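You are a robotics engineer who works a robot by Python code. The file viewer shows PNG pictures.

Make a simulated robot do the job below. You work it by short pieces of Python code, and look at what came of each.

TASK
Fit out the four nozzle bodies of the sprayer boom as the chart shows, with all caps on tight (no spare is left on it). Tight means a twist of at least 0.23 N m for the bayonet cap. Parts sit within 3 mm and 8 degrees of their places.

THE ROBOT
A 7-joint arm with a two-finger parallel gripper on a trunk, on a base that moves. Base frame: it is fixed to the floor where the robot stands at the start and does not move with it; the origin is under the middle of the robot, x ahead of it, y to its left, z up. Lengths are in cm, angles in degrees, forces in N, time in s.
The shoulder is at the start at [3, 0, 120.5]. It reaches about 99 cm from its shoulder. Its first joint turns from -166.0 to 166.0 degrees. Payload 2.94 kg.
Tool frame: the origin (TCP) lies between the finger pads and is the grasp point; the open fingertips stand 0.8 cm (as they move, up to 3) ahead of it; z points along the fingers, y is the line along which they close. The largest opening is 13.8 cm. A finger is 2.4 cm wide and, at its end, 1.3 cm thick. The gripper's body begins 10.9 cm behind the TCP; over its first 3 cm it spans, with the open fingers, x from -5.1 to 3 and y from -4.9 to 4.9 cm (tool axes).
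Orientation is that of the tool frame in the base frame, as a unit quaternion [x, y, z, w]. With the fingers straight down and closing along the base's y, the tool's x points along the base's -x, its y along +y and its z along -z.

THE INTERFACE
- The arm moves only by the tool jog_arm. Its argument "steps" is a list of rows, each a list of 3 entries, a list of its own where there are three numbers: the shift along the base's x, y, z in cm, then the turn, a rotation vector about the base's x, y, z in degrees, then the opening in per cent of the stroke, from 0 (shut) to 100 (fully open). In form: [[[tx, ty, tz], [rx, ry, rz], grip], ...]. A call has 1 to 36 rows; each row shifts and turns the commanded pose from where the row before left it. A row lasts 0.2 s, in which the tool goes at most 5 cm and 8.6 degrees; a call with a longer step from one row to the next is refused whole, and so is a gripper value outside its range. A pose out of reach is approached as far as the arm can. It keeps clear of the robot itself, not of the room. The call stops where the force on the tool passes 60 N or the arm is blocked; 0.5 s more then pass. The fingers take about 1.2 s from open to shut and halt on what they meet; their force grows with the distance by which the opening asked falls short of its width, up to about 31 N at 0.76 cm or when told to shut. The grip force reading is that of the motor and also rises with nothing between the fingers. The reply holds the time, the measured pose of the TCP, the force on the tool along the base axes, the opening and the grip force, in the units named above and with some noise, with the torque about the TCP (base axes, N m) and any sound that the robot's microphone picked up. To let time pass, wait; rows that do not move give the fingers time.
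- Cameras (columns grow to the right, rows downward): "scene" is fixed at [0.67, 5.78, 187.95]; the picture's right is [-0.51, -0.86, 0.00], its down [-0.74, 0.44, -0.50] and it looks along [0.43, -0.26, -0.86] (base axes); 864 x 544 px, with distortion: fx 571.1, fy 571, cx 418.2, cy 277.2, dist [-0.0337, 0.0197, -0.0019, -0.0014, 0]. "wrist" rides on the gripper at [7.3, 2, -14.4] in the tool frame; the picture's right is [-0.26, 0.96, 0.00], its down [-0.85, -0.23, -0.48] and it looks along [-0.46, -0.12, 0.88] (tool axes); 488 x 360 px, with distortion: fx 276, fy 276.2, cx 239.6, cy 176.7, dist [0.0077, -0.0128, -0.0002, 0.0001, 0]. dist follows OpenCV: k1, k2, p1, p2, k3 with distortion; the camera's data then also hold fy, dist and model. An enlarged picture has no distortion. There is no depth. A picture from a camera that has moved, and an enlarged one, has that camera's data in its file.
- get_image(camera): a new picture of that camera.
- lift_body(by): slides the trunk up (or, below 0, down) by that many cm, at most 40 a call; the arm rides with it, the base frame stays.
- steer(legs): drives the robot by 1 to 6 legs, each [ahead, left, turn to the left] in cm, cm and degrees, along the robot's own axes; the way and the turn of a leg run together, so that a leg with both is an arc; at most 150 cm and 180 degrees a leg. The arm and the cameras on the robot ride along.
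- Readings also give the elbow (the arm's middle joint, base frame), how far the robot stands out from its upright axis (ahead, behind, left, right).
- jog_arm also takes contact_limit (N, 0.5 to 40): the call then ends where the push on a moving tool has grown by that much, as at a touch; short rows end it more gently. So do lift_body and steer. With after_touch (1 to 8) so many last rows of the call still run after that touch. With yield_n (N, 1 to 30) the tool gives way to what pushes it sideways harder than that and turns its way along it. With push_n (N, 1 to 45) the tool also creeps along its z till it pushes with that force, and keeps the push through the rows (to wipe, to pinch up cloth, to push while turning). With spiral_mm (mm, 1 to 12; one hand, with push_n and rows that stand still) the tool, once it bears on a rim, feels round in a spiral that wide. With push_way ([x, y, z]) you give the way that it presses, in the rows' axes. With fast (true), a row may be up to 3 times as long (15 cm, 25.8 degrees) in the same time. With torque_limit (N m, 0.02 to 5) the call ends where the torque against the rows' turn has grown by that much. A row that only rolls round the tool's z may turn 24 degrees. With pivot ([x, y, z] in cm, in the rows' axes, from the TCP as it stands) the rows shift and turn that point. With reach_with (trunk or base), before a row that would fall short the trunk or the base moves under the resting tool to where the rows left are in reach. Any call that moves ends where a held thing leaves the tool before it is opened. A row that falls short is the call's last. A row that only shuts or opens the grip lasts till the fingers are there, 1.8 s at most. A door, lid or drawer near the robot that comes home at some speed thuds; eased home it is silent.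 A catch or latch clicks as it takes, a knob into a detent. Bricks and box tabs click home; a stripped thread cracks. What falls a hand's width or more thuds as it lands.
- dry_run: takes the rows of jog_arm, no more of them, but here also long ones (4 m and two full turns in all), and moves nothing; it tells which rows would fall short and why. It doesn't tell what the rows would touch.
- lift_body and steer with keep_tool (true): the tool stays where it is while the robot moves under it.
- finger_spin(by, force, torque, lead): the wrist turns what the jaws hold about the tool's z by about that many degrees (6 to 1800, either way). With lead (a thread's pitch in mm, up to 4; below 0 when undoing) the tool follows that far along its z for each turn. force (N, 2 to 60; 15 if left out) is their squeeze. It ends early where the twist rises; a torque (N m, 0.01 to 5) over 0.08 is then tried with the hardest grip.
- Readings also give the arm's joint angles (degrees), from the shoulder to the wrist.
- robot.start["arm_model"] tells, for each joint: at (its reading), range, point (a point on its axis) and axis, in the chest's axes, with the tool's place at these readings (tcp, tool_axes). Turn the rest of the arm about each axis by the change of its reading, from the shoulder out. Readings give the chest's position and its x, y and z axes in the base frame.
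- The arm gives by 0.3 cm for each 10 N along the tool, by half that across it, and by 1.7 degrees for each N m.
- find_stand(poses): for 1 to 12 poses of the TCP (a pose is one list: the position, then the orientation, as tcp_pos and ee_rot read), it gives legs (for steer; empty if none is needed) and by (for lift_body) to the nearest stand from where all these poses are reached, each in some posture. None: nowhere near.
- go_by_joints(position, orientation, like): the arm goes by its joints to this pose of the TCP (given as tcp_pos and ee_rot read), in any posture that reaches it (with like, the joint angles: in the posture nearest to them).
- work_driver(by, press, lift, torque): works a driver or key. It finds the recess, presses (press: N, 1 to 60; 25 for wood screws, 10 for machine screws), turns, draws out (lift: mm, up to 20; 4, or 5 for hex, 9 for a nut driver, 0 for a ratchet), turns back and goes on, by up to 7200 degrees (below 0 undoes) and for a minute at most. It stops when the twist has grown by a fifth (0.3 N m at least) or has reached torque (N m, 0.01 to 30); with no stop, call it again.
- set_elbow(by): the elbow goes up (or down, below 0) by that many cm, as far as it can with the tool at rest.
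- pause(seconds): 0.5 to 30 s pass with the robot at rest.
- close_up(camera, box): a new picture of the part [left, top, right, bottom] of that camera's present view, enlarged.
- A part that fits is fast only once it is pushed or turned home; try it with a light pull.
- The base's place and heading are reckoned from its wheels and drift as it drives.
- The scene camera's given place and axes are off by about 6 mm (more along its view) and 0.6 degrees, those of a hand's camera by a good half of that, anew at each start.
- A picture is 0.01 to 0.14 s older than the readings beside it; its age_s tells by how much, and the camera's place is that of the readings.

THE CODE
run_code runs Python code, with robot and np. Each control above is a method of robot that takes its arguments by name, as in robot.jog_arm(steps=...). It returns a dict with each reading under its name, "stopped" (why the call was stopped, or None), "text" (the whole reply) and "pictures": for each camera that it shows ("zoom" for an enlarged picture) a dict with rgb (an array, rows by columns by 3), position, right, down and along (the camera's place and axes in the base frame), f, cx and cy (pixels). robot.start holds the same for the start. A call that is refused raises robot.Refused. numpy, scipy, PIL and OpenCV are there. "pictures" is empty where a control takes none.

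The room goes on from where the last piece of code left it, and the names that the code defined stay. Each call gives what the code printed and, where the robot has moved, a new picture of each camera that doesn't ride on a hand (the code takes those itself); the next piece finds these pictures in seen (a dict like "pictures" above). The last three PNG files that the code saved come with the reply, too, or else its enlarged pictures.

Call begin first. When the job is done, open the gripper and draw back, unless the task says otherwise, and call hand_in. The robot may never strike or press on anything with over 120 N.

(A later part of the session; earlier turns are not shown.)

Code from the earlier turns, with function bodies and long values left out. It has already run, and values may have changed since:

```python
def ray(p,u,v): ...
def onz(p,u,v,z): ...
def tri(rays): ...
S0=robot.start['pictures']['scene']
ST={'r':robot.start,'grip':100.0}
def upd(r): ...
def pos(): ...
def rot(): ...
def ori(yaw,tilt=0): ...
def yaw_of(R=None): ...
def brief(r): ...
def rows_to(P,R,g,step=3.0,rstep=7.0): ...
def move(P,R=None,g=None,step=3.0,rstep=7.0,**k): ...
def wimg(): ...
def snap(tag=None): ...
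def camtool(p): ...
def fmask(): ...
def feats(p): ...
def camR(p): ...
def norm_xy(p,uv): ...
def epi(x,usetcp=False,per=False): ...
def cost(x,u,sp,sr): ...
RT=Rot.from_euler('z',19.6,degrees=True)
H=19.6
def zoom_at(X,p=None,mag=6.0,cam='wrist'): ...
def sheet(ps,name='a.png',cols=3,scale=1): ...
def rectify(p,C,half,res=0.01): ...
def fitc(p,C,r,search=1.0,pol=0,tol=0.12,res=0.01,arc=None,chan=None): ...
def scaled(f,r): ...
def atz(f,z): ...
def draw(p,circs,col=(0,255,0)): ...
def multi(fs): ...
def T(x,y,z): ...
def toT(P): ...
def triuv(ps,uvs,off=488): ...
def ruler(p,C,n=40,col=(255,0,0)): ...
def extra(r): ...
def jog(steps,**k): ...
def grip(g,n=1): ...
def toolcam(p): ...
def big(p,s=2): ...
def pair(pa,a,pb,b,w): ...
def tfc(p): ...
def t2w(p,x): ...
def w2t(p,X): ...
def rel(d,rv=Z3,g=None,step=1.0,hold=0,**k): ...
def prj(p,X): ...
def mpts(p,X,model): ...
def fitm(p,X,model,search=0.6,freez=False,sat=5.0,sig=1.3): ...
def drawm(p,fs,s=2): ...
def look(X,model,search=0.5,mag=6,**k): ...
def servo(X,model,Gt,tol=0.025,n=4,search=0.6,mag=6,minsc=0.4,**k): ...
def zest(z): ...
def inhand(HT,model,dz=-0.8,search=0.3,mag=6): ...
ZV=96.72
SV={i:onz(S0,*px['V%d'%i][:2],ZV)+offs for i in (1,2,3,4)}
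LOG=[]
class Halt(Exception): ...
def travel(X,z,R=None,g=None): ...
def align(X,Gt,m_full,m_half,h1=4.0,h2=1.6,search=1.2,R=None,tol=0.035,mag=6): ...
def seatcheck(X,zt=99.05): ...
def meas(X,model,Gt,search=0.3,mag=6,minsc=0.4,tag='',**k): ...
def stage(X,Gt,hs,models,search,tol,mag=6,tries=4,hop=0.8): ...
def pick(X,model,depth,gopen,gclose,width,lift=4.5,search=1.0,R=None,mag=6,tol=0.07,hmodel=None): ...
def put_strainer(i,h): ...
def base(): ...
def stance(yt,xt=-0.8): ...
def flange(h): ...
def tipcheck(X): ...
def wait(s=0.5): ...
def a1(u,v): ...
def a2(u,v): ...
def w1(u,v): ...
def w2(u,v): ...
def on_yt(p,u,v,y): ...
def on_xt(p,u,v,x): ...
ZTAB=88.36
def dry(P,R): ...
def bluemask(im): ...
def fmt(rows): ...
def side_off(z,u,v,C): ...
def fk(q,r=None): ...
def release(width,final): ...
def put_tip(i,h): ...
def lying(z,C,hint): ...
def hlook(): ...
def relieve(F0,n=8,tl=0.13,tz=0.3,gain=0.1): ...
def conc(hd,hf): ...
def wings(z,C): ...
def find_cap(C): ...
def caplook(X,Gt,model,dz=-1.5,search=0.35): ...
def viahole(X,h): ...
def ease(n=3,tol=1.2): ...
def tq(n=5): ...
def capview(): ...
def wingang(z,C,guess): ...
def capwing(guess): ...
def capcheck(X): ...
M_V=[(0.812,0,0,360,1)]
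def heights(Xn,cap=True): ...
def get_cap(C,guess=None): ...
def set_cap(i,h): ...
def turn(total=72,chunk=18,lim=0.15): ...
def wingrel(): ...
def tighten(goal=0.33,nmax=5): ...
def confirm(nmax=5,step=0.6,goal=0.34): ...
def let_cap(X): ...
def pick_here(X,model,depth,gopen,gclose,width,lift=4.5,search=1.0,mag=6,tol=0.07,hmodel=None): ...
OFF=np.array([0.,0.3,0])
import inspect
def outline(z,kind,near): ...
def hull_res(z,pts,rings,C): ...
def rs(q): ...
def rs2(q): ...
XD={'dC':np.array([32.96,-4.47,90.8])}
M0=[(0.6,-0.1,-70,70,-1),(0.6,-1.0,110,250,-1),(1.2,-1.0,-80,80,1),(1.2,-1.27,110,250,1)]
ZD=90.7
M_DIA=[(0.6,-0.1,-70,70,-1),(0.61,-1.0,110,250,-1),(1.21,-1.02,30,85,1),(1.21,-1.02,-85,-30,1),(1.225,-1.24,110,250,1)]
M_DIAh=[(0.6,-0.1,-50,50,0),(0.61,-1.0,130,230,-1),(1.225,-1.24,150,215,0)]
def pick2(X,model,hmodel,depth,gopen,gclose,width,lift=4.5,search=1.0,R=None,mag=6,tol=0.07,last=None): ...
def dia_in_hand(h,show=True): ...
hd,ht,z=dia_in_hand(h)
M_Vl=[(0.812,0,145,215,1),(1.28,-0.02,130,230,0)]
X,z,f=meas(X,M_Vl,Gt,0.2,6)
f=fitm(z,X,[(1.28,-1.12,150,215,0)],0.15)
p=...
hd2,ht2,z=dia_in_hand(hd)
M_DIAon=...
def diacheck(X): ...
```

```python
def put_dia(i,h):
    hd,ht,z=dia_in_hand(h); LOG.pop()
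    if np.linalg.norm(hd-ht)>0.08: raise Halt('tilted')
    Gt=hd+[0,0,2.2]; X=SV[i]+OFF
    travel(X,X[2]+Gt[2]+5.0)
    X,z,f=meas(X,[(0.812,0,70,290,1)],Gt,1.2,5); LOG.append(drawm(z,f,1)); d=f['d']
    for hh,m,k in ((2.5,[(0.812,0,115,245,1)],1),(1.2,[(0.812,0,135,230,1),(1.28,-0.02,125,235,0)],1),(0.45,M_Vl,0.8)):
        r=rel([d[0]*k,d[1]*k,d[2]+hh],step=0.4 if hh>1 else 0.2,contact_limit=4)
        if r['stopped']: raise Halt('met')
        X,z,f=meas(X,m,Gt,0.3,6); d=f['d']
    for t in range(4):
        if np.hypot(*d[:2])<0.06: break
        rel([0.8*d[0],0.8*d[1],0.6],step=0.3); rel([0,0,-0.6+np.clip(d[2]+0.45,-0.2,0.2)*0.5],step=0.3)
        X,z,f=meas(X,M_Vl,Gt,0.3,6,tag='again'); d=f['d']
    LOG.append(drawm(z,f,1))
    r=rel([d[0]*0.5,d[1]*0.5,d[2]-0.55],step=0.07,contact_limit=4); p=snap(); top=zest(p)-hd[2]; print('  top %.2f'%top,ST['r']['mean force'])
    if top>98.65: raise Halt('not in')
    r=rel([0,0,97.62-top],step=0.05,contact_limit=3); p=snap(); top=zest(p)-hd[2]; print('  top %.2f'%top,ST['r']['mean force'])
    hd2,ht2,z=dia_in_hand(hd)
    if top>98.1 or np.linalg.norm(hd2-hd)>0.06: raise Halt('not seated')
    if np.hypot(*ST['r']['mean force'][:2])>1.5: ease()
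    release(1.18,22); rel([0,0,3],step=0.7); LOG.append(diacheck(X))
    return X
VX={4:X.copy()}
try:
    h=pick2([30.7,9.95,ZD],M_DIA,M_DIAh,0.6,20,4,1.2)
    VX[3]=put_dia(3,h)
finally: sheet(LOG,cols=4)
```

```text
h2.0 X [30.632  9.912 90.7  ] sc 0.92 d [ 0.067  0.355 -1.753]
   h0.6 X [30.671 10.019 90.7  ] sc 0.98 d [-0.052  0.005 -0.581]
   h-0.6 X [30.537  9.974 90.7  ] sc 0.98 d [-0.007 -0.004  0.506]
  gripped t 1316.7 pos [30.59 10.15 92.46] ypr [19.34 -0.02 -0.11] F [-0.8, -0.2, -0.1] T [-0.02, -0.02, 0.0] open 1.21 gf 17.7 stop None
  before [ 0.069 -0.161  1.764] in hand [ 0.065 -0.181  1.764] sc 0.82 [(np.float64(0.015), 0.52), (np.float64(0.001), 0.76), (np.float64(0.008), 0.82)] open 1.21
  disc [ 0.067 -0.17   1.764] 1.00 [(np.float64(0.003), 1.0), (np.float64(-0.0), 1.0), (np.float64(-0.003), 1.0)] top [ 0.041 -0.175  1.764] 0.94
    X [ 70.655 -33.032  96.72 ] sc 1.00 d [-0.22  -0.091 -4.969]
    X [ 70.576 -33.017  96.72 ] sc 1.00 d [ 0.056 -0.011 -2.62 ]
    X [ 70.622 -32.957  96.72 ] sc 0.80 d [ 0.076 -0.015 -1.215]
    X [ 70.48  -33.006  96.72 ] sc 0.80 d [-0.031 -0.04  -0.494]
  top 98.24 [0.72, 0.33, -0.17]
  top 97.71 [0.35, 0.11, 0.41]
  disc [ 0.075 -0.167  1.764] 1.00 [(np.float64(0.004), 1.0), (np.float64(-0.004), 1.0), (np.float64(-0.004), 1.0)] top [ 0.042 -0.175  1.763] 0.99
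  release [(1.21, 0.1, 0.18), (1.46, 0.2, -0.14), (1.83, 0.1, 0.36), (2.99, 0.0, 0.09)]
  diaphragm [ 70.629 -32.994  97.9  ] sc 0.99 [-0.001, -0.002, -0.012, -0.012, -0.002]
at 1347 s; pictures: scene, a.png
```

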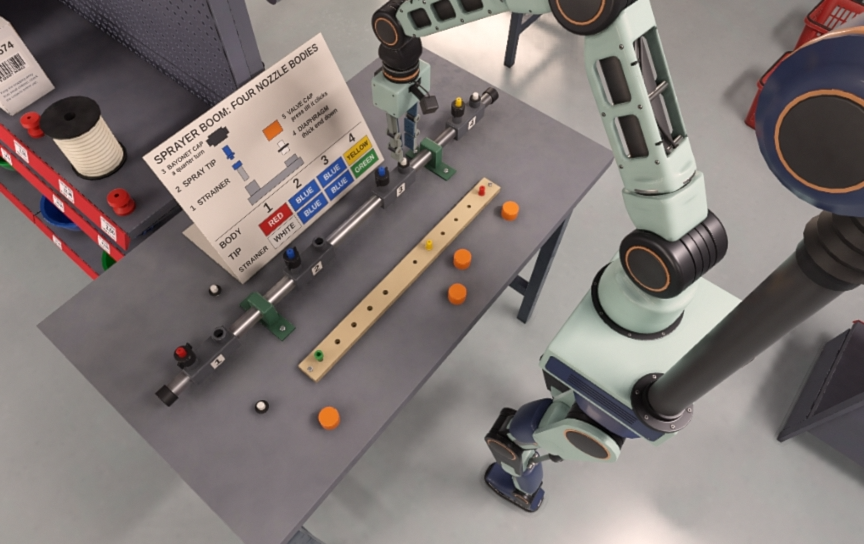

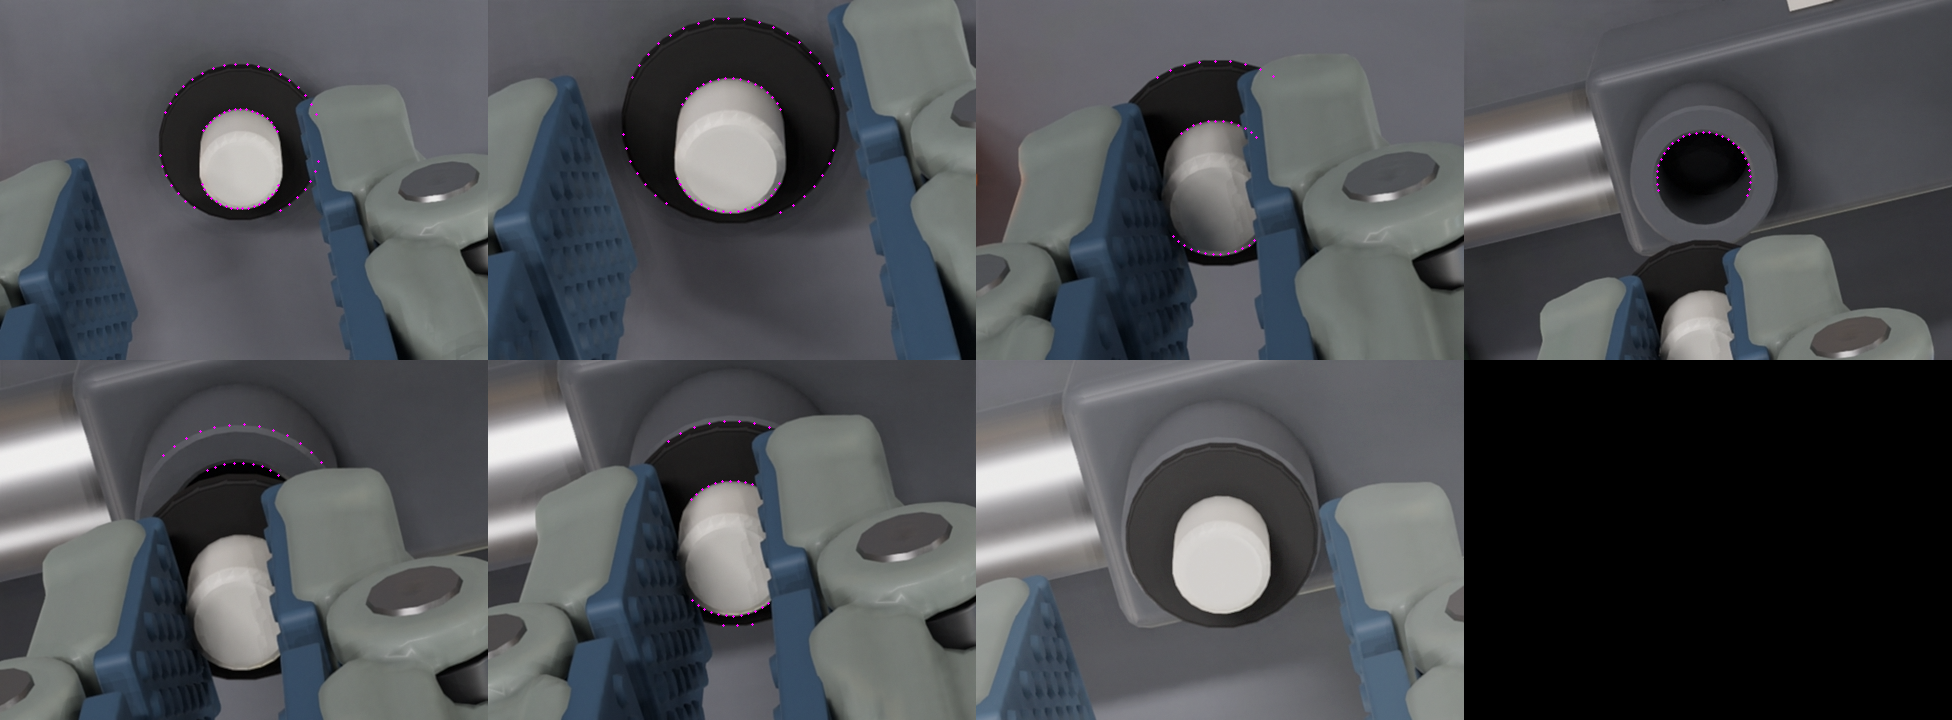

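```python
try:
    h=pick2([41.6,13.95,ZD],M_DIA,M_DIAh,0.6,20,4,1.2)
    VX[2]=put_dia(2,h)
finally: sheet(LOG,cols=4)
```

```text
h2.0 X [41.608 14.013 90.7  ] sc 0.98 d [ 0.333  0.172 -1.849]
   h0.6 X [41.601 14.089 90.7  ] sc 0.98 d [ 0.039 -0.02  -0.542]
   h-0.6 X [41.71  14.004 90.7  ] sc 0.98 d [-0.032 -0.084  0.619]
   again X [41.62  13.959 90.7  ] sc 0.99 d [-0.052 -0.077  0.602]
   again X [41.632 14.021 90.7  ] sc 0.98 d [-0.032 -0.027  0.569]
  gripped t 1364.3 pos [41.55 14.21 92.33] ypr [19.7   0.04  0.23] F [-0.2, -0.3, -0.4] T [0.02, -0.02, -0.02] open 1.17 gf 17.9 stop None
  before [ 0.1   -0.172  1.701] in hand [ 0.006 -0.171  1.701] sc 0.79 [(np.float64(0.012), 0.88), (np.float64(0.001), 0.76), (np.float64(0.005), 0.76)] open 1.17
  disc [ 0.01  -0.161  1.701] 0.99 [(np.float64(0.002), 0.93), (np.float64(-0.007), 1.0), (np.float64(-0.003), 1.0)] top [-0.01  -0.167  1.701] 0.93
    X [62.643 -9.128 96.72 ] sc 0.99 d [ 0.058  0.016 -4.968]
    X [62.622 -9.297 96.72 ] sc 1.00 d [-0.179 -0.138 -2.489]
    X [62.608 -9.352 96.72 ] sc 0.70 d [-0.04   0.038 -1.263]
    X [62.677 -9.254 96.72 ] sc 0.61 d [ 0.006 -0.035 -0.399]
  NOTE: ["stopped in row 14: the force on the tool changed by as much as was asked; the commanded pose now lies on the row's line, as far along as the tool got"]
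  top 98.59 [0.72, 0.16, 0.11]
  NOTE: ["stopped in row 5: the force on the tool changed by as much as was asked; the commanded pose now lies on the row's line, as far along as the tool got"]
  top 98.58 [0.22, -0.31, -0.11]
  disc [ 0.003 -0.165  1.701] 0.83 [(np.float64(0.003), 0.87), (np.float64(-0.001), 1.0), (np.float64(-0.003), 1.0)] top [-0.015 -0.169  1.701] 0.99
Traceback (most recent call last):
  File "code131", line 3, in <module>
    VX[2]=put_dia(2,h)
          ~~~~~~~^^^^^
  File "code130", line 20, in put_dia
    if top>98.1 or np.linalg.norm(hd2-hd)>0.06: raise Halt('not seated')
                                                ^^^^^^^^^^^^^^^^^^^^^^^^
Halt: not seated
at 1386 s; pictures: scene, a.png
```

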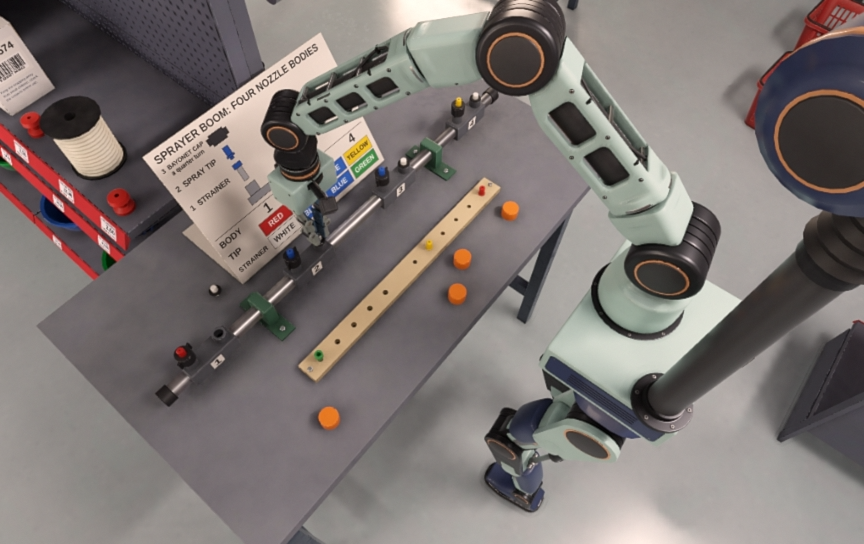

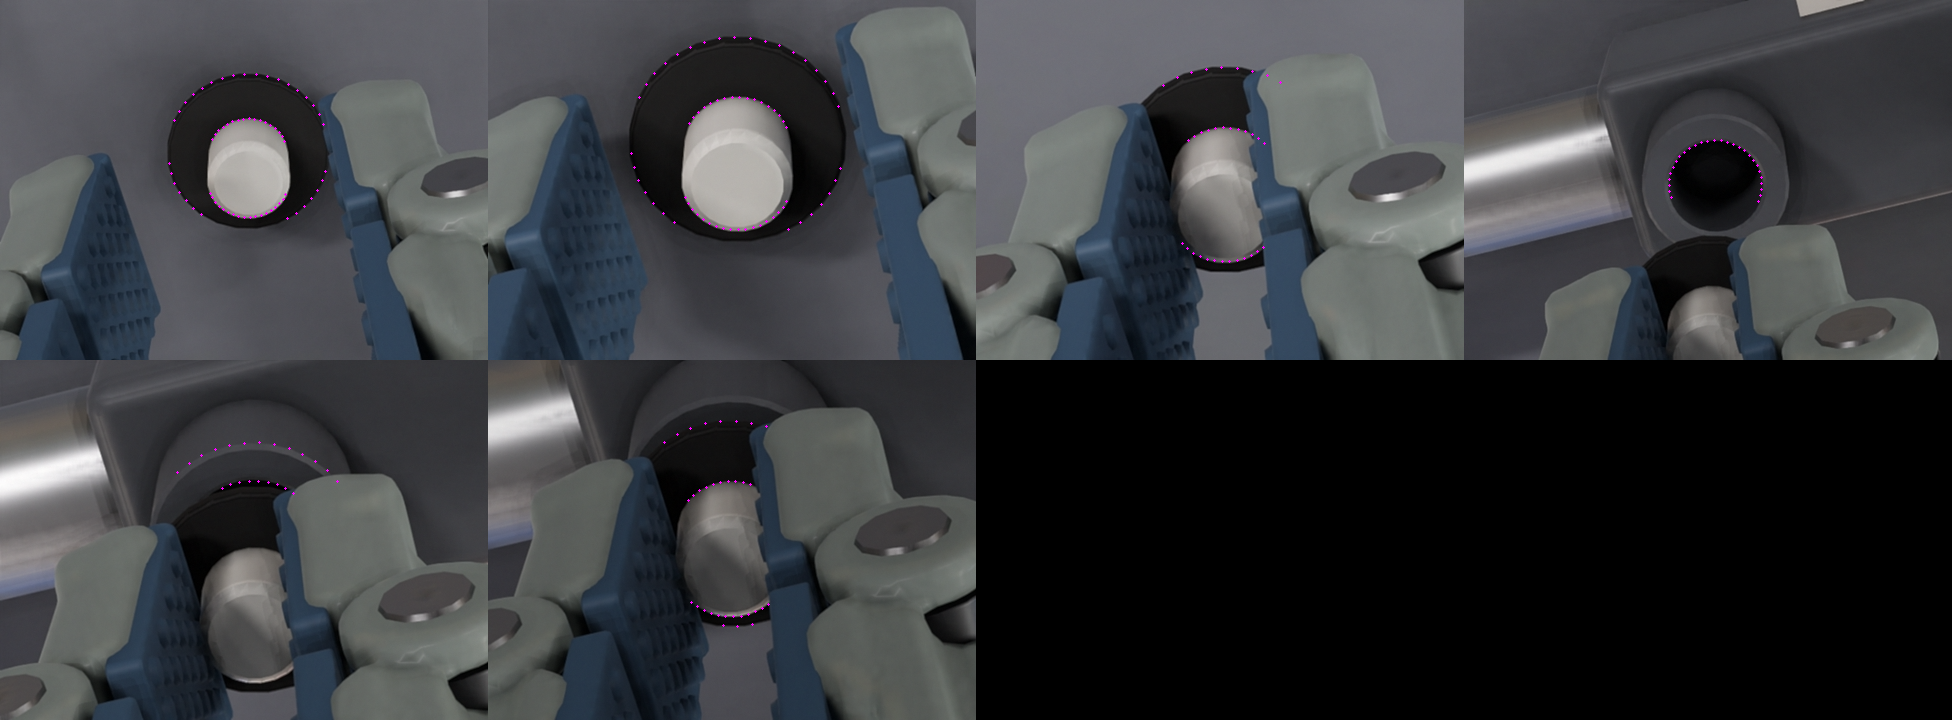

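```python
LOG.clear(); hd,ht,z=dia_in_hand(h); LOG.pop(); Gt=hd+[0,0,2.2]; X=np.array([62.65,-9.27,ZV])
rel(RT.apply([0.07,0,0.75]),step=0.25)
X,z,f=meas(X,M_Vl,Gt,0.3,6); d=f['d']; print(toT(d)); LOG.append(drawm(z,f,1))
e=d+RT.apply([0.06,0,0])
r=rel([e[0]*0.7,e[1]*0.7,d[2]-0.6],step=0.07,contact_limit=4); p=snap(); top=zest(p)-hd[2]; print('  top %.2f'%top,ST['r']['mean force'])
hd2,ht2,z=dia_in_hand(hd); sheet(LOG,cols=2,scale=1.6)
```

```text
disc [ 0.003 -0.165  1.701] 0.83 [(np.float64(0.003), 0.87), (np.float64(-0.003), 1.0), (np.float64(-0.002), 1.0)] top [-0.015 -0.169  1.701] 0.99
    X [62.72  -9.121 96.72 ] sc 0.66 d [-0.079 -0.043 -0.34 ]
[-0.089 -0.014 -0.34 ]
  top 98.33 [0.25, -0.33, -0.35]
  disc [ 0.004 -0.165  1.701] 0.82 [(np.float64(0.003), 0.87), (np.float64(-0.003), 1.0), (np.float64(-0.002), 1.0)] top [-0.015 -0.169  1.701] 0.98
at 1391 s; pictures: scene, a.png
```

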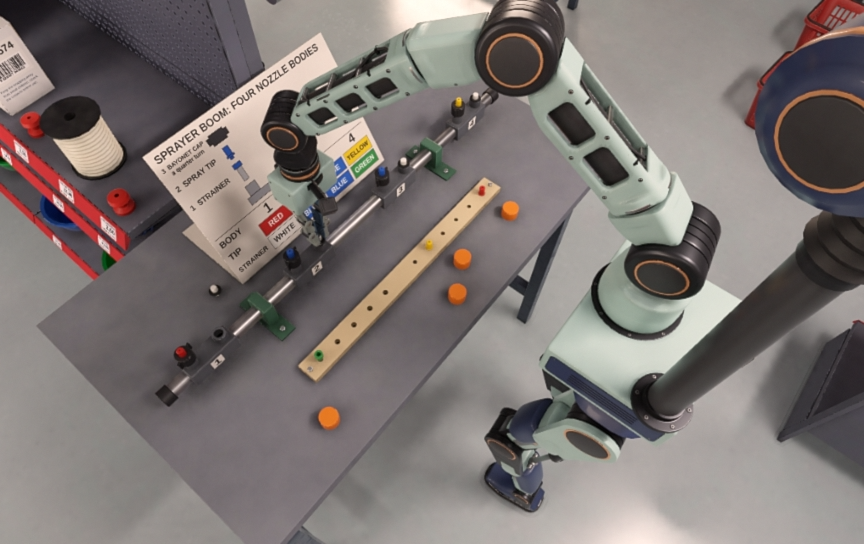

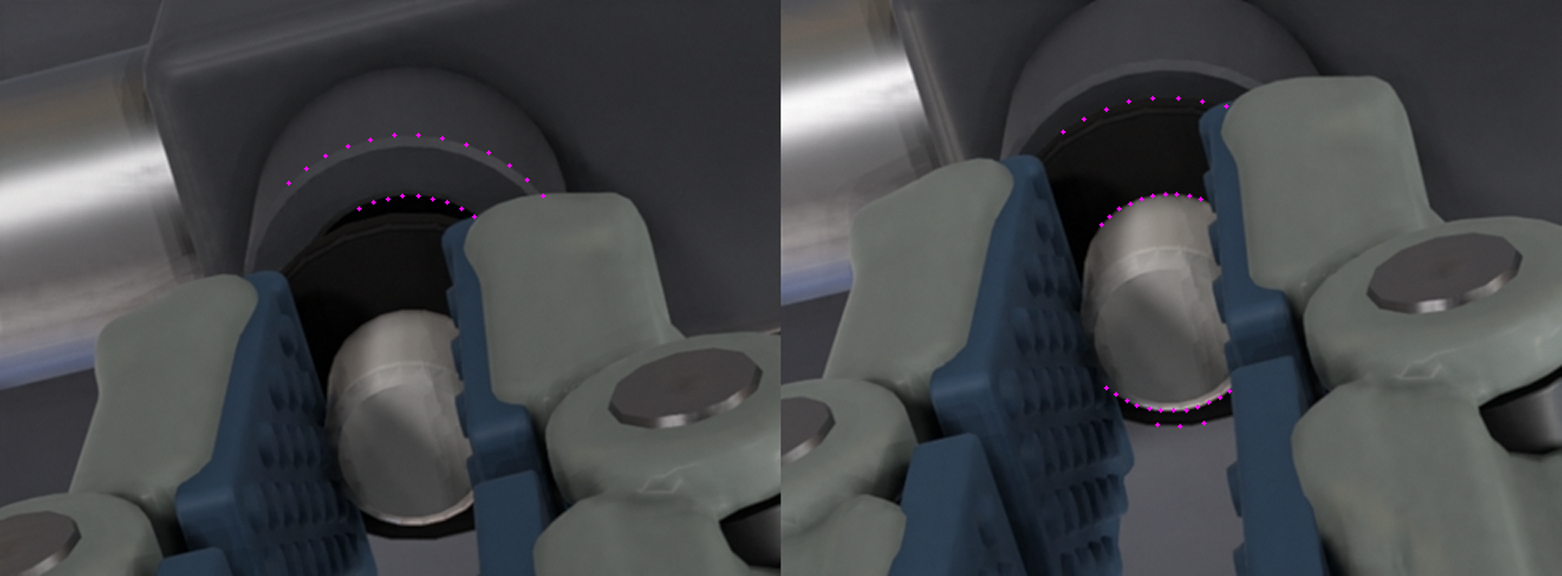

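```python
LOG.clear()
r=rel([0,0,97.65-top],step=0.05,contact_limit=3); p=snap(); top=zest(p)-hd[2]; print('  top %.2f'%top,ST['r']['mean force'])
hd2,ht2,z=dia_in_hand(hd)
if top<98.05 and np.linalg.norm(hd2-hd)<0.06 and np.hypot(*ST['r']['mean force'][:2])<1.5:
    release(1.18,22); rel([0,0,3],step=0.7); LOG.append(diacheck(X)); VX[2]=X.copy()
sheet(LOG,cols=2,scale=1.6)
```

```text
top 97.82 [-0.03, 0.23, 2.04]
  disc [ 0.005 -0.166  1.701] 0.97 [(np.float64(0.005), 0.93), (np.float64(-0.003), 1.0), (np.float64(-0.003), 1.0)] top [-0.015 -0.17   1.701] 0.98
  release [(1.17, 1.8, -0.15), (1.49, 0.0, 0.07), (1.79, 0.1, 0.2), (3.0, 0.1, -0.02)]
  diaphragm [62.703 -9.116 97.9  ] sc 0.98 [0.006, -0.001, -0.008, -0.004, 0.005]
at 1402 s; pictures: scene, a.png
```

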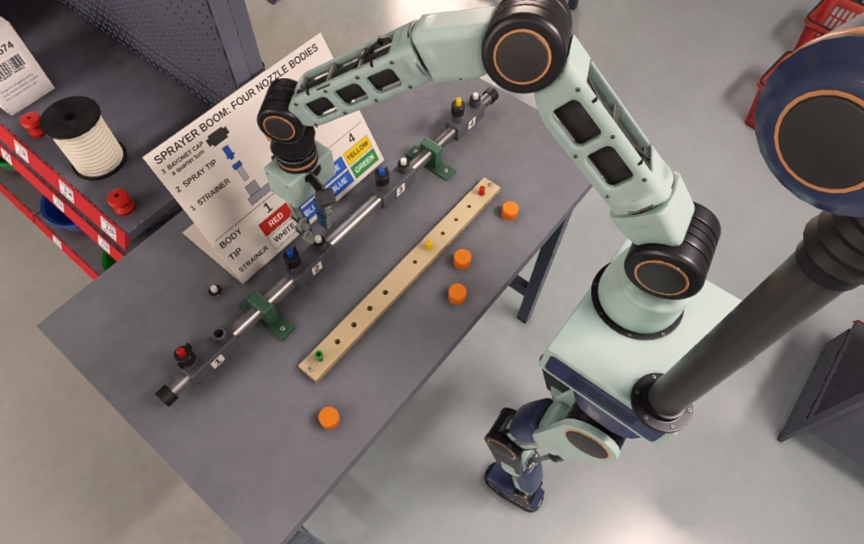

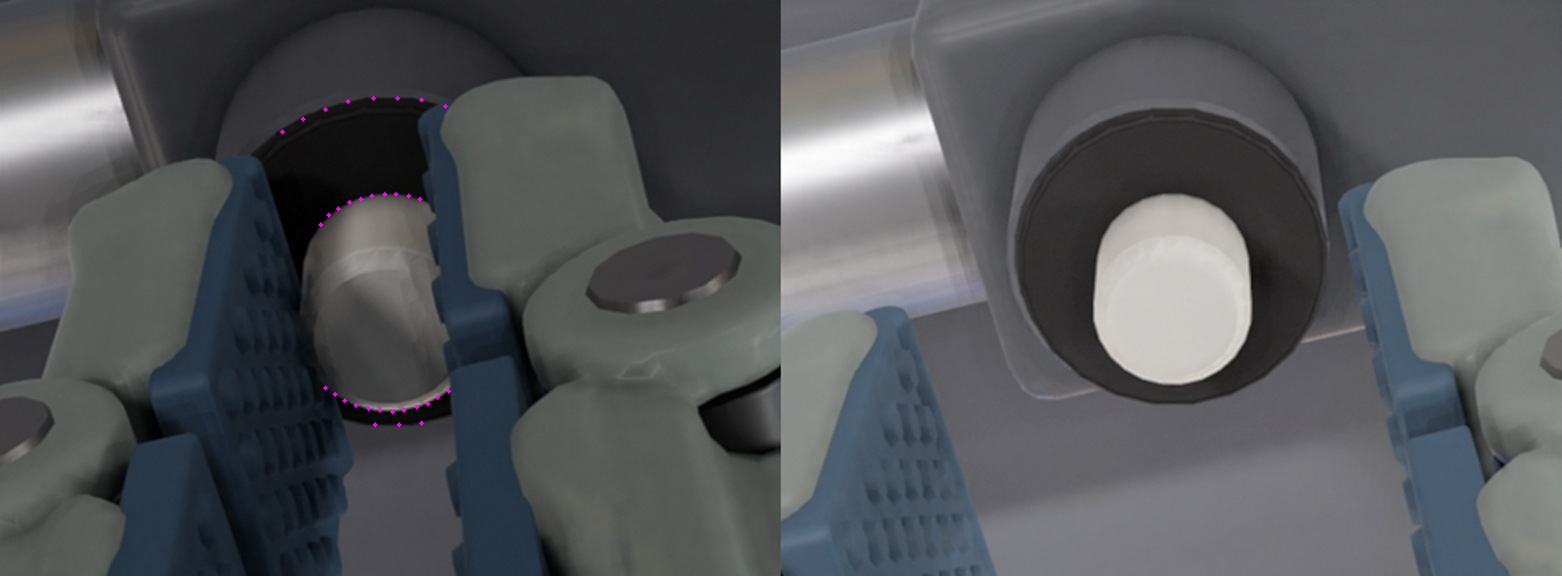

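```python
stance(-15,1.5)
OFF=np.array([0.3,0,0.])
print(toT(XD['dD']), ST['r']['joint angles'], [j['range'] for j in robot.start['arm_model']['joints']] if 'joints' in robot.start['arm_model'] else robot.start['arm_model'])
r=move(T(58,-5,110),ori(H),g=20); p=snap(); print(brief(r))
sheet([p['rgb'],zoom_at(XD['dD'],p,5)['rgb']],cols=2,scale=1.8)
```

```text
base (array([  1.263, -15.948]), 19.2) [] t 1408.8 pos [ 48.2   -5.12 109.86] ypr [19.    0.26  0.19] F [0.2, 0.5, -0.1] T [0.01, 0.0, -0.02] open 3.00 gf 0.1 stop None
[ 67.981 -10.61   90.8  ] [18.1, 10.0, 12.0, 117.0, -2.3, 53.4, -4.8] {'at': [-32.27, -29.07, -66.94, 115.13, -27.15, 78.52, -25.93], 'range': [[-164.0, 164.0], [-84.0, 118.0], [-147.0, 147.0], [2.0, 147.0], [-164.0, 164.0], [-115.0, 115.0], [-172.0, 172.0]], 'point': [[3.0, 0.0, -14.0], [3.0, 0.0, 0.0], [-1.44, -2.8, 9.44], [-9.12, -11.38, 32.12], [0.61, -17.84, 32.87], [21.59, -28.05, 28.14], [21.59, -28.05, 21.14]], 'axis': [[0.0, 0.0, -1.0], [-0.5339, 0.8455, 0.0], [-0.4108, -0.2594, 0.874], [0.4708, 0.7606, 0.4471], [0.8813, -0.4286, -0.1989], [0.4374, 0.8993, -0.0001], [0.0, -0.0001, -1.0]], 'slides': [False, False, False, False, False, False, False], 'tcp': [21.59, -28.05, 0.94], 'tool_axes': [[-1.0, 0.0001, 0.0], [0.0001, 1.0, -0.0001], [0.0, -0.0001, -1.0]]}
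t 1411.9 pos [ 56.21  14.48 110.11] ypr [19.23  0.07 -0.25] F [0.5, 0.0, -0.1] T [0.01, 0.02, 0.0] open 2.75 gf 0.1 stop None
at 1412 s; pictures: scene, a.png
```

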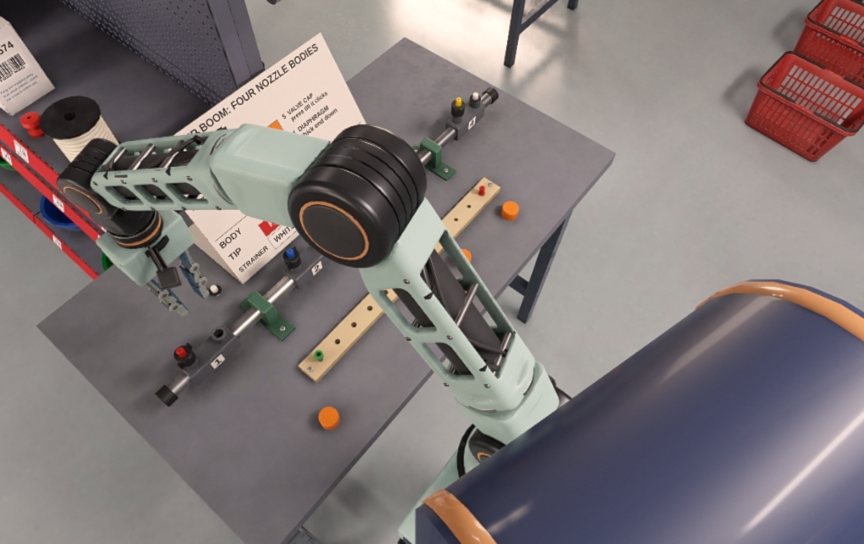

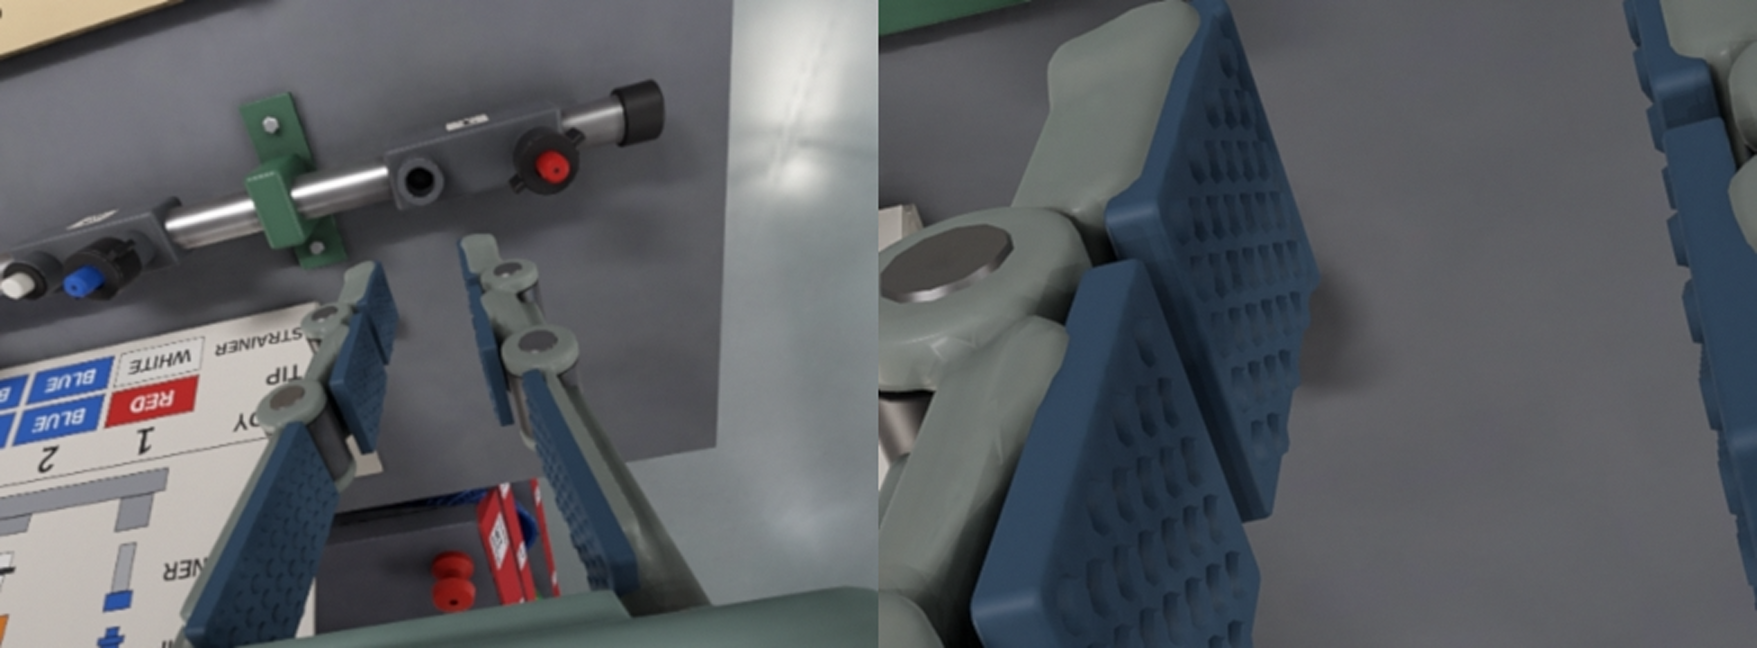

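```python
yaw=H-75; u=np.array([np.cos(np.radians(yaw)),np.sin(np.radians(yaw)),0])
P=np.r_[XD['dD'][:2],106]-u*19; print(toT(P))
r=move(np.r_[P[:2],110],ori(yaw),g=60); r=move(np.r_[P[:2],103],ori(yaw)); p=snap(); z=zoom_at(XD['dD']-[0,0,1.2],p,6); print(brief(r))
f=fitm(z,np.r_[XD['dD'][:2],ZD],M0,1.2); print(f['C'],toT(f['C']),f['score'],f['off']); XD['dD']=f['C']
sheet([p['rgb'],z['rgb']],cols=2,scale=1.8); pD=p
```

```text
[ 63.063   7.743 106.   ]
t 1416.1 pos [ 57.    28.51 102.92] ypr [-55.28   0.31  -0.1 ] F [0.2, -0.4, -0.5] T [0.01, 0.03, -0.02] open 8.29 gf 0.1 stop None
[68.068 11.622 90.7  ] [ 68.023 -11.885  90.7  ] 0.5947829953486093 [(np.float64(0.017), 1.0), (np.float64(0.017), 1.0), (np.float64(-0.009), 0.57), (np.float64(-0.01), 0.97)]
at 1417 s; pictures: scene, a.png
```

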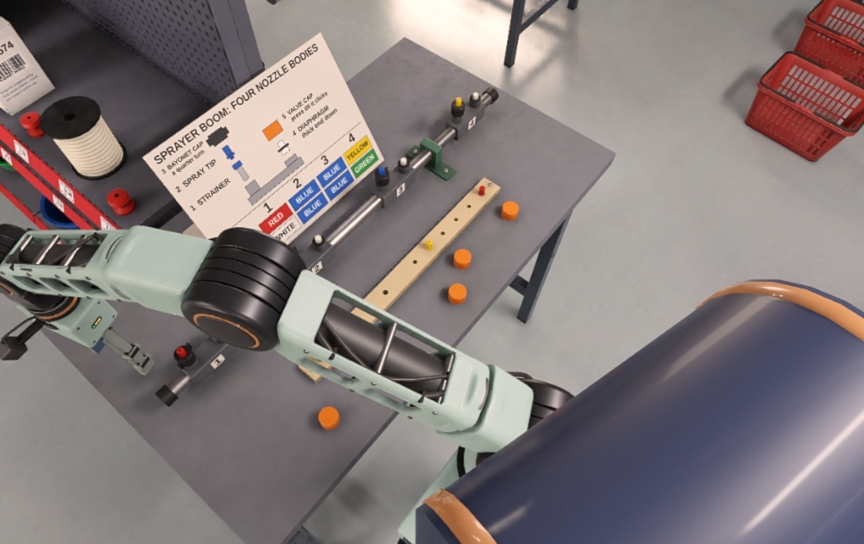

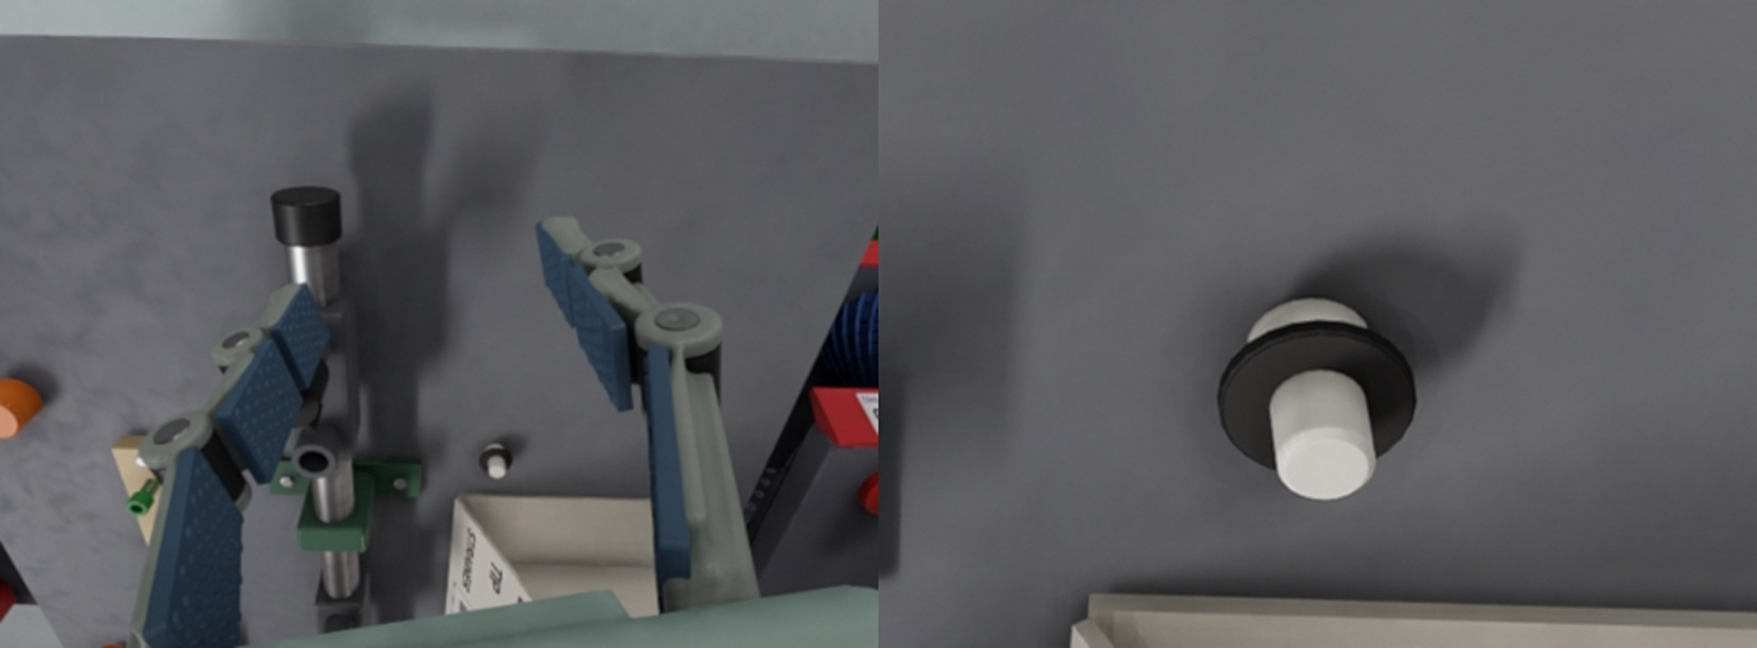

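```python
a=toT(onz(pD,458/1.8,495/1.8,ZTAB)); b=toT(onz(pD,648/1.8,498/1.8,ZTAB)); print('foot',a,b)
def on_y(p,u,v,yt):
    o,w=ray(p,u,v); o=toT(o); w=toT(w); return o+w*(yt-o[1])/w[1]
print('edge',on_y(pD,456/1.8,499/1.8,a[1]),on_y(pD,525/1.8,598/1.8,a[1]))
print('bracket',toT(onz(pD,421/1.8,462/1.8,ZTAB+.4)),toT(onz(pD,421/1.8,496/1.8,ZTAB+.4)))
print(toT(onz(S0,143,157,113)), [toT(onz(S0,143,157,zz)) for zz in (110,116,119)])
move(T(58,0,112),ori(H),g=20)
for yw in (60,80,90):
    rows=[[list(map(float,T(66,-11.9,110)-pos())),[0,0,float(yw)],20],[list(map(float,T(2,0,-17.7))),[0,0,0],20]]
    print(yw,robot.dry_run(steps=rows)['text'][:300])
```

```text
foot [ 65.377 -16.852  88.36 ] [ 80.944 -17.084  88.36 ]
edge [ 65.198 -16.852  88.772] [ 69.476 -16.852  97.012]
bracket [ 62.394 -12.838  88.76 ] [ 62.359 -16.543  88.76 ]
[ 82.55 -16.66 113.  ] [array([ 85.751, -17.536, 110.   ]), array([ 79.348, -15.784, 116.   ]), array([ 76.147, -14.908, 119.   ])]
60 every row is in reach
80 every row is in reach
90 every row is in reach
at 1419 s; pictures: scene
```

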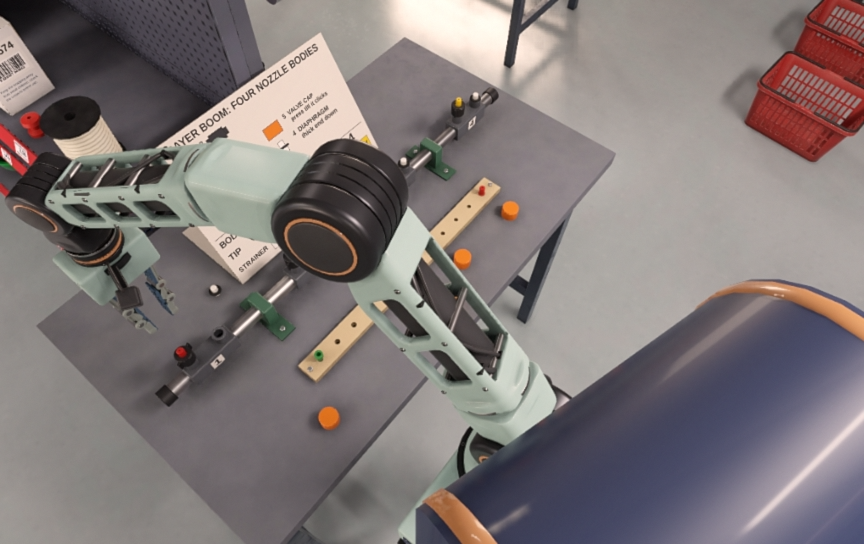

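```python
try:
    h=pick2(np.r_[XD['dD'][:2],ZD],M_DIA,M_DIAh,0.6,20,4,1.2,R=ori(H+90),lift=5.5)
finally: sheet(LOG,cols=3,scale=1.2)
```

```text
h2.0 X [68.49  11.627 90.7  ] sc 0.96 d [ 0.254 -0.155 -2.118]
   h0.6 X [68.46  11.592 90.7  ] sc 0.93 d [-0.128 -0.073 -0.468]
   h-0.6 X [68.481 11.618 90.7  ] sc 0.96 d [0.046 0.032 0.491]
  gripped t 1430.8 pos [68.33 11.52 92.51] ypr [109.47  -0.07   0.09] F [0.3, 0.2, -0.2] T [-0.01, -0.04, -0.01] open 1.22 gf 17.7 stop None
  before [ 0.047 -0.216  1.779] in hand [ 0.045 -0.175  1.779] sc 0.83 [(np.float64(0.011), 0.96), (np.float64(0.004), 0.72), (np.float64(0.007), 0.88)] open 1.22
at 1434 s; pictures: scene, a.png
```

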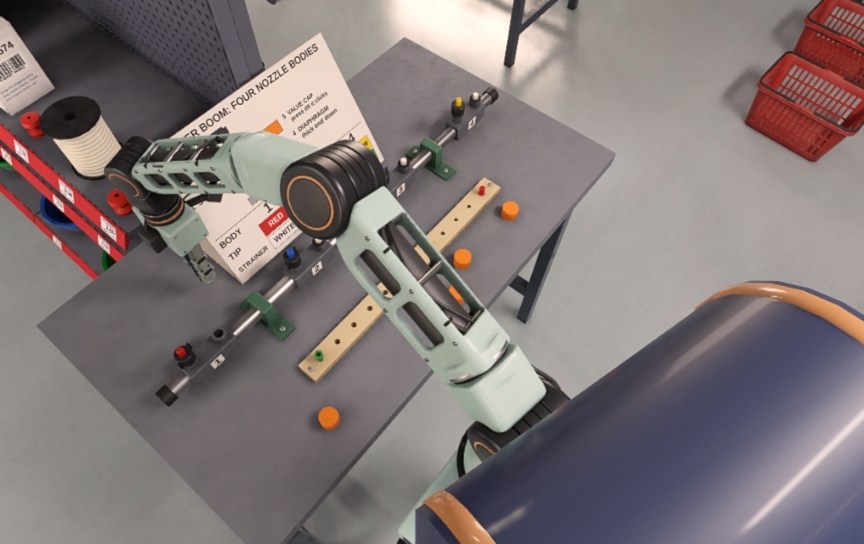

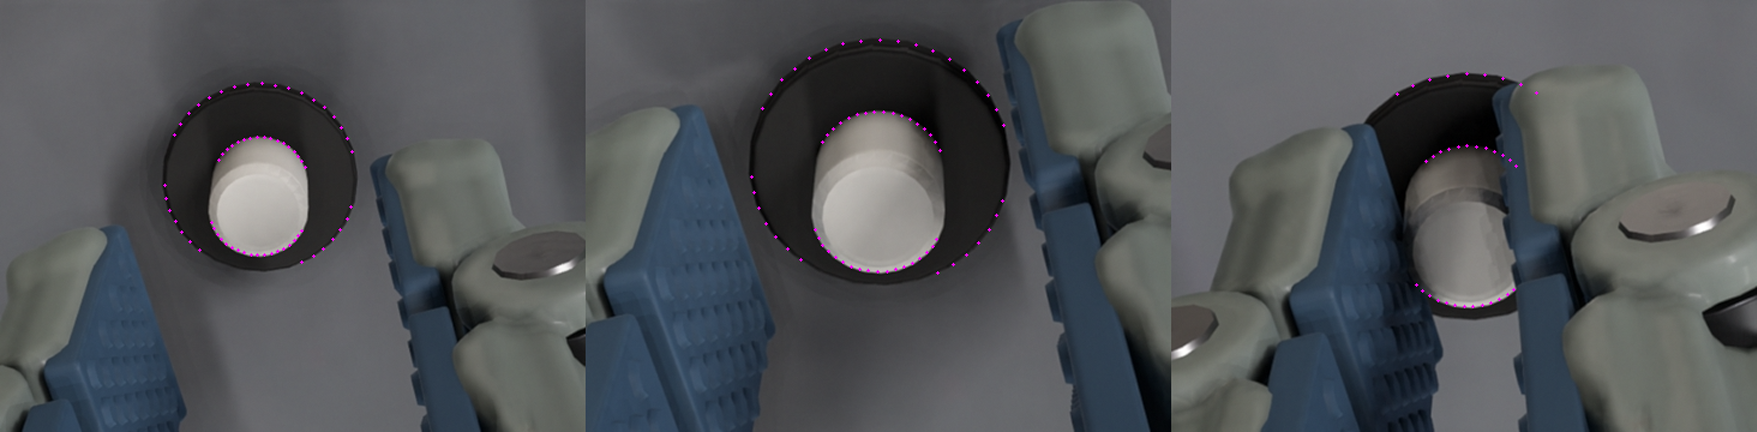

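```python
travel(SV[1]+OFF,110,ori(H+90)); travel(SV[1]+OFF,109,ori(H)); wait()
z,f=look(SV[1]+OFF,M_V+[(1.28,-0.02,120,240,0)],2.0,3); print(f['C'],f['score'],f['C']-SV[1]); sheet([drawm(z,f,1)],cols=1,scale=1.5)
```

```text
[55.125 13.851 96.72 ] 0.912068341518814 [ 0.785 -0.279  0.   ]
at 1442 s; pictures: scene, a.png
```

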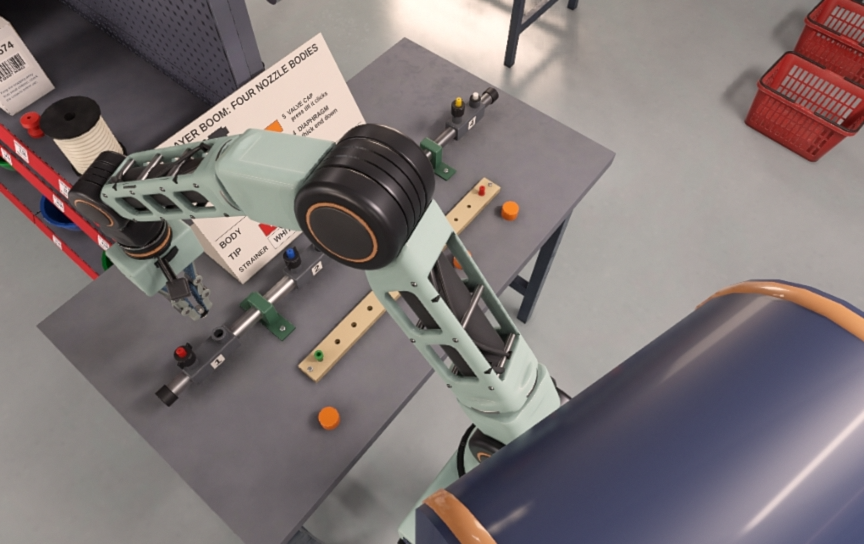

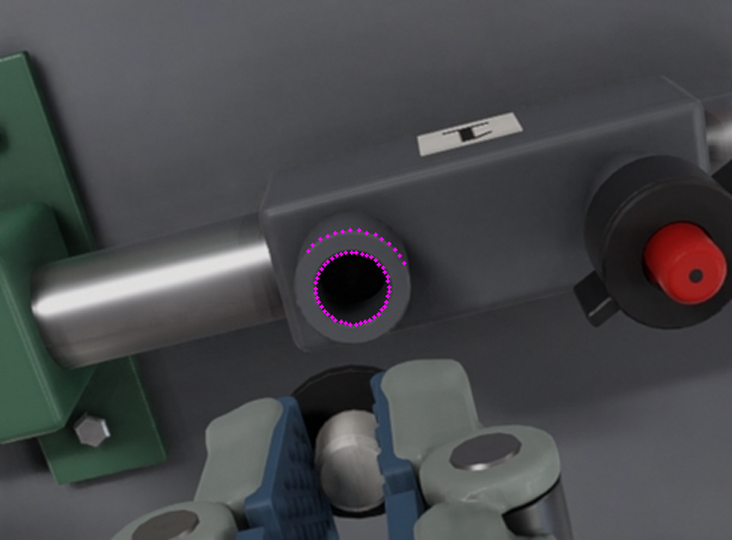

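```python
OFF=np.array([0.78,-0.28,0]); LOG.clear()
src=inspect.getsource(put_dia).replace("Gt=hd+[0,0,2.2]","Gt=hd+[0.035,0,2.2]"); exec(src)
try:
    VX[1]=put_dia(1,h)
finally: sheet(LOG,cols=2,scale=1.3)
```

```text
disc [ 0.05  -0.17   1.779] 0.98 [(np.float64(0.003), 0.93), (np.float64(-0.001), 1.0), (np.float64(-0.003), 1.0)] top [ 0.026 -0.175  1.779] 0.92
    X [55.187 13.757 96.72 ] sc 0.98 d [ 0.005  0.201 -4.99 ]
    X [55.147 13.831 96.72 ] sc 1.00 d [-0.     0.006 -2.388]
    X [55.114 13.795 96.72 ] sc 0.82 d [-0.007  0.012 -1.061]
    X [55.218 13.804 96.72 ] sc 0.83 d [-0.034  0.001 -0.57 ]
  top 98.39 [0.29, -0.06, 0.45]
  NOTE: ["stopped in row 16: the force on the tool changed by as much as was asked; the commanded pose now lies on the row's line, as far along as the tool got"]
  top 97.73 [0.9, -0.31, -0.02]
  disc [ 0.049 -0.17   1.779] 1.00 [(np.float64(0.004), 1.0), (np.float64(-0.001), 1.0), (np.float64(-0.003), 1.0)] top [ 0.026 -0.174  1.779] 0.96
  release [(1.22, 0.3, 0.03), (1.52, 0.1, -0.45), (1.82, 0.0, 0.1), (2.99, 0.0, -0.13)]
  diaphragm [55.122 13.919 97.9  ] sc 0.98 [0.003, -0.002, -0.006, -0.002, 0.002]
at 1465 s; pictures: scene, a.png
```

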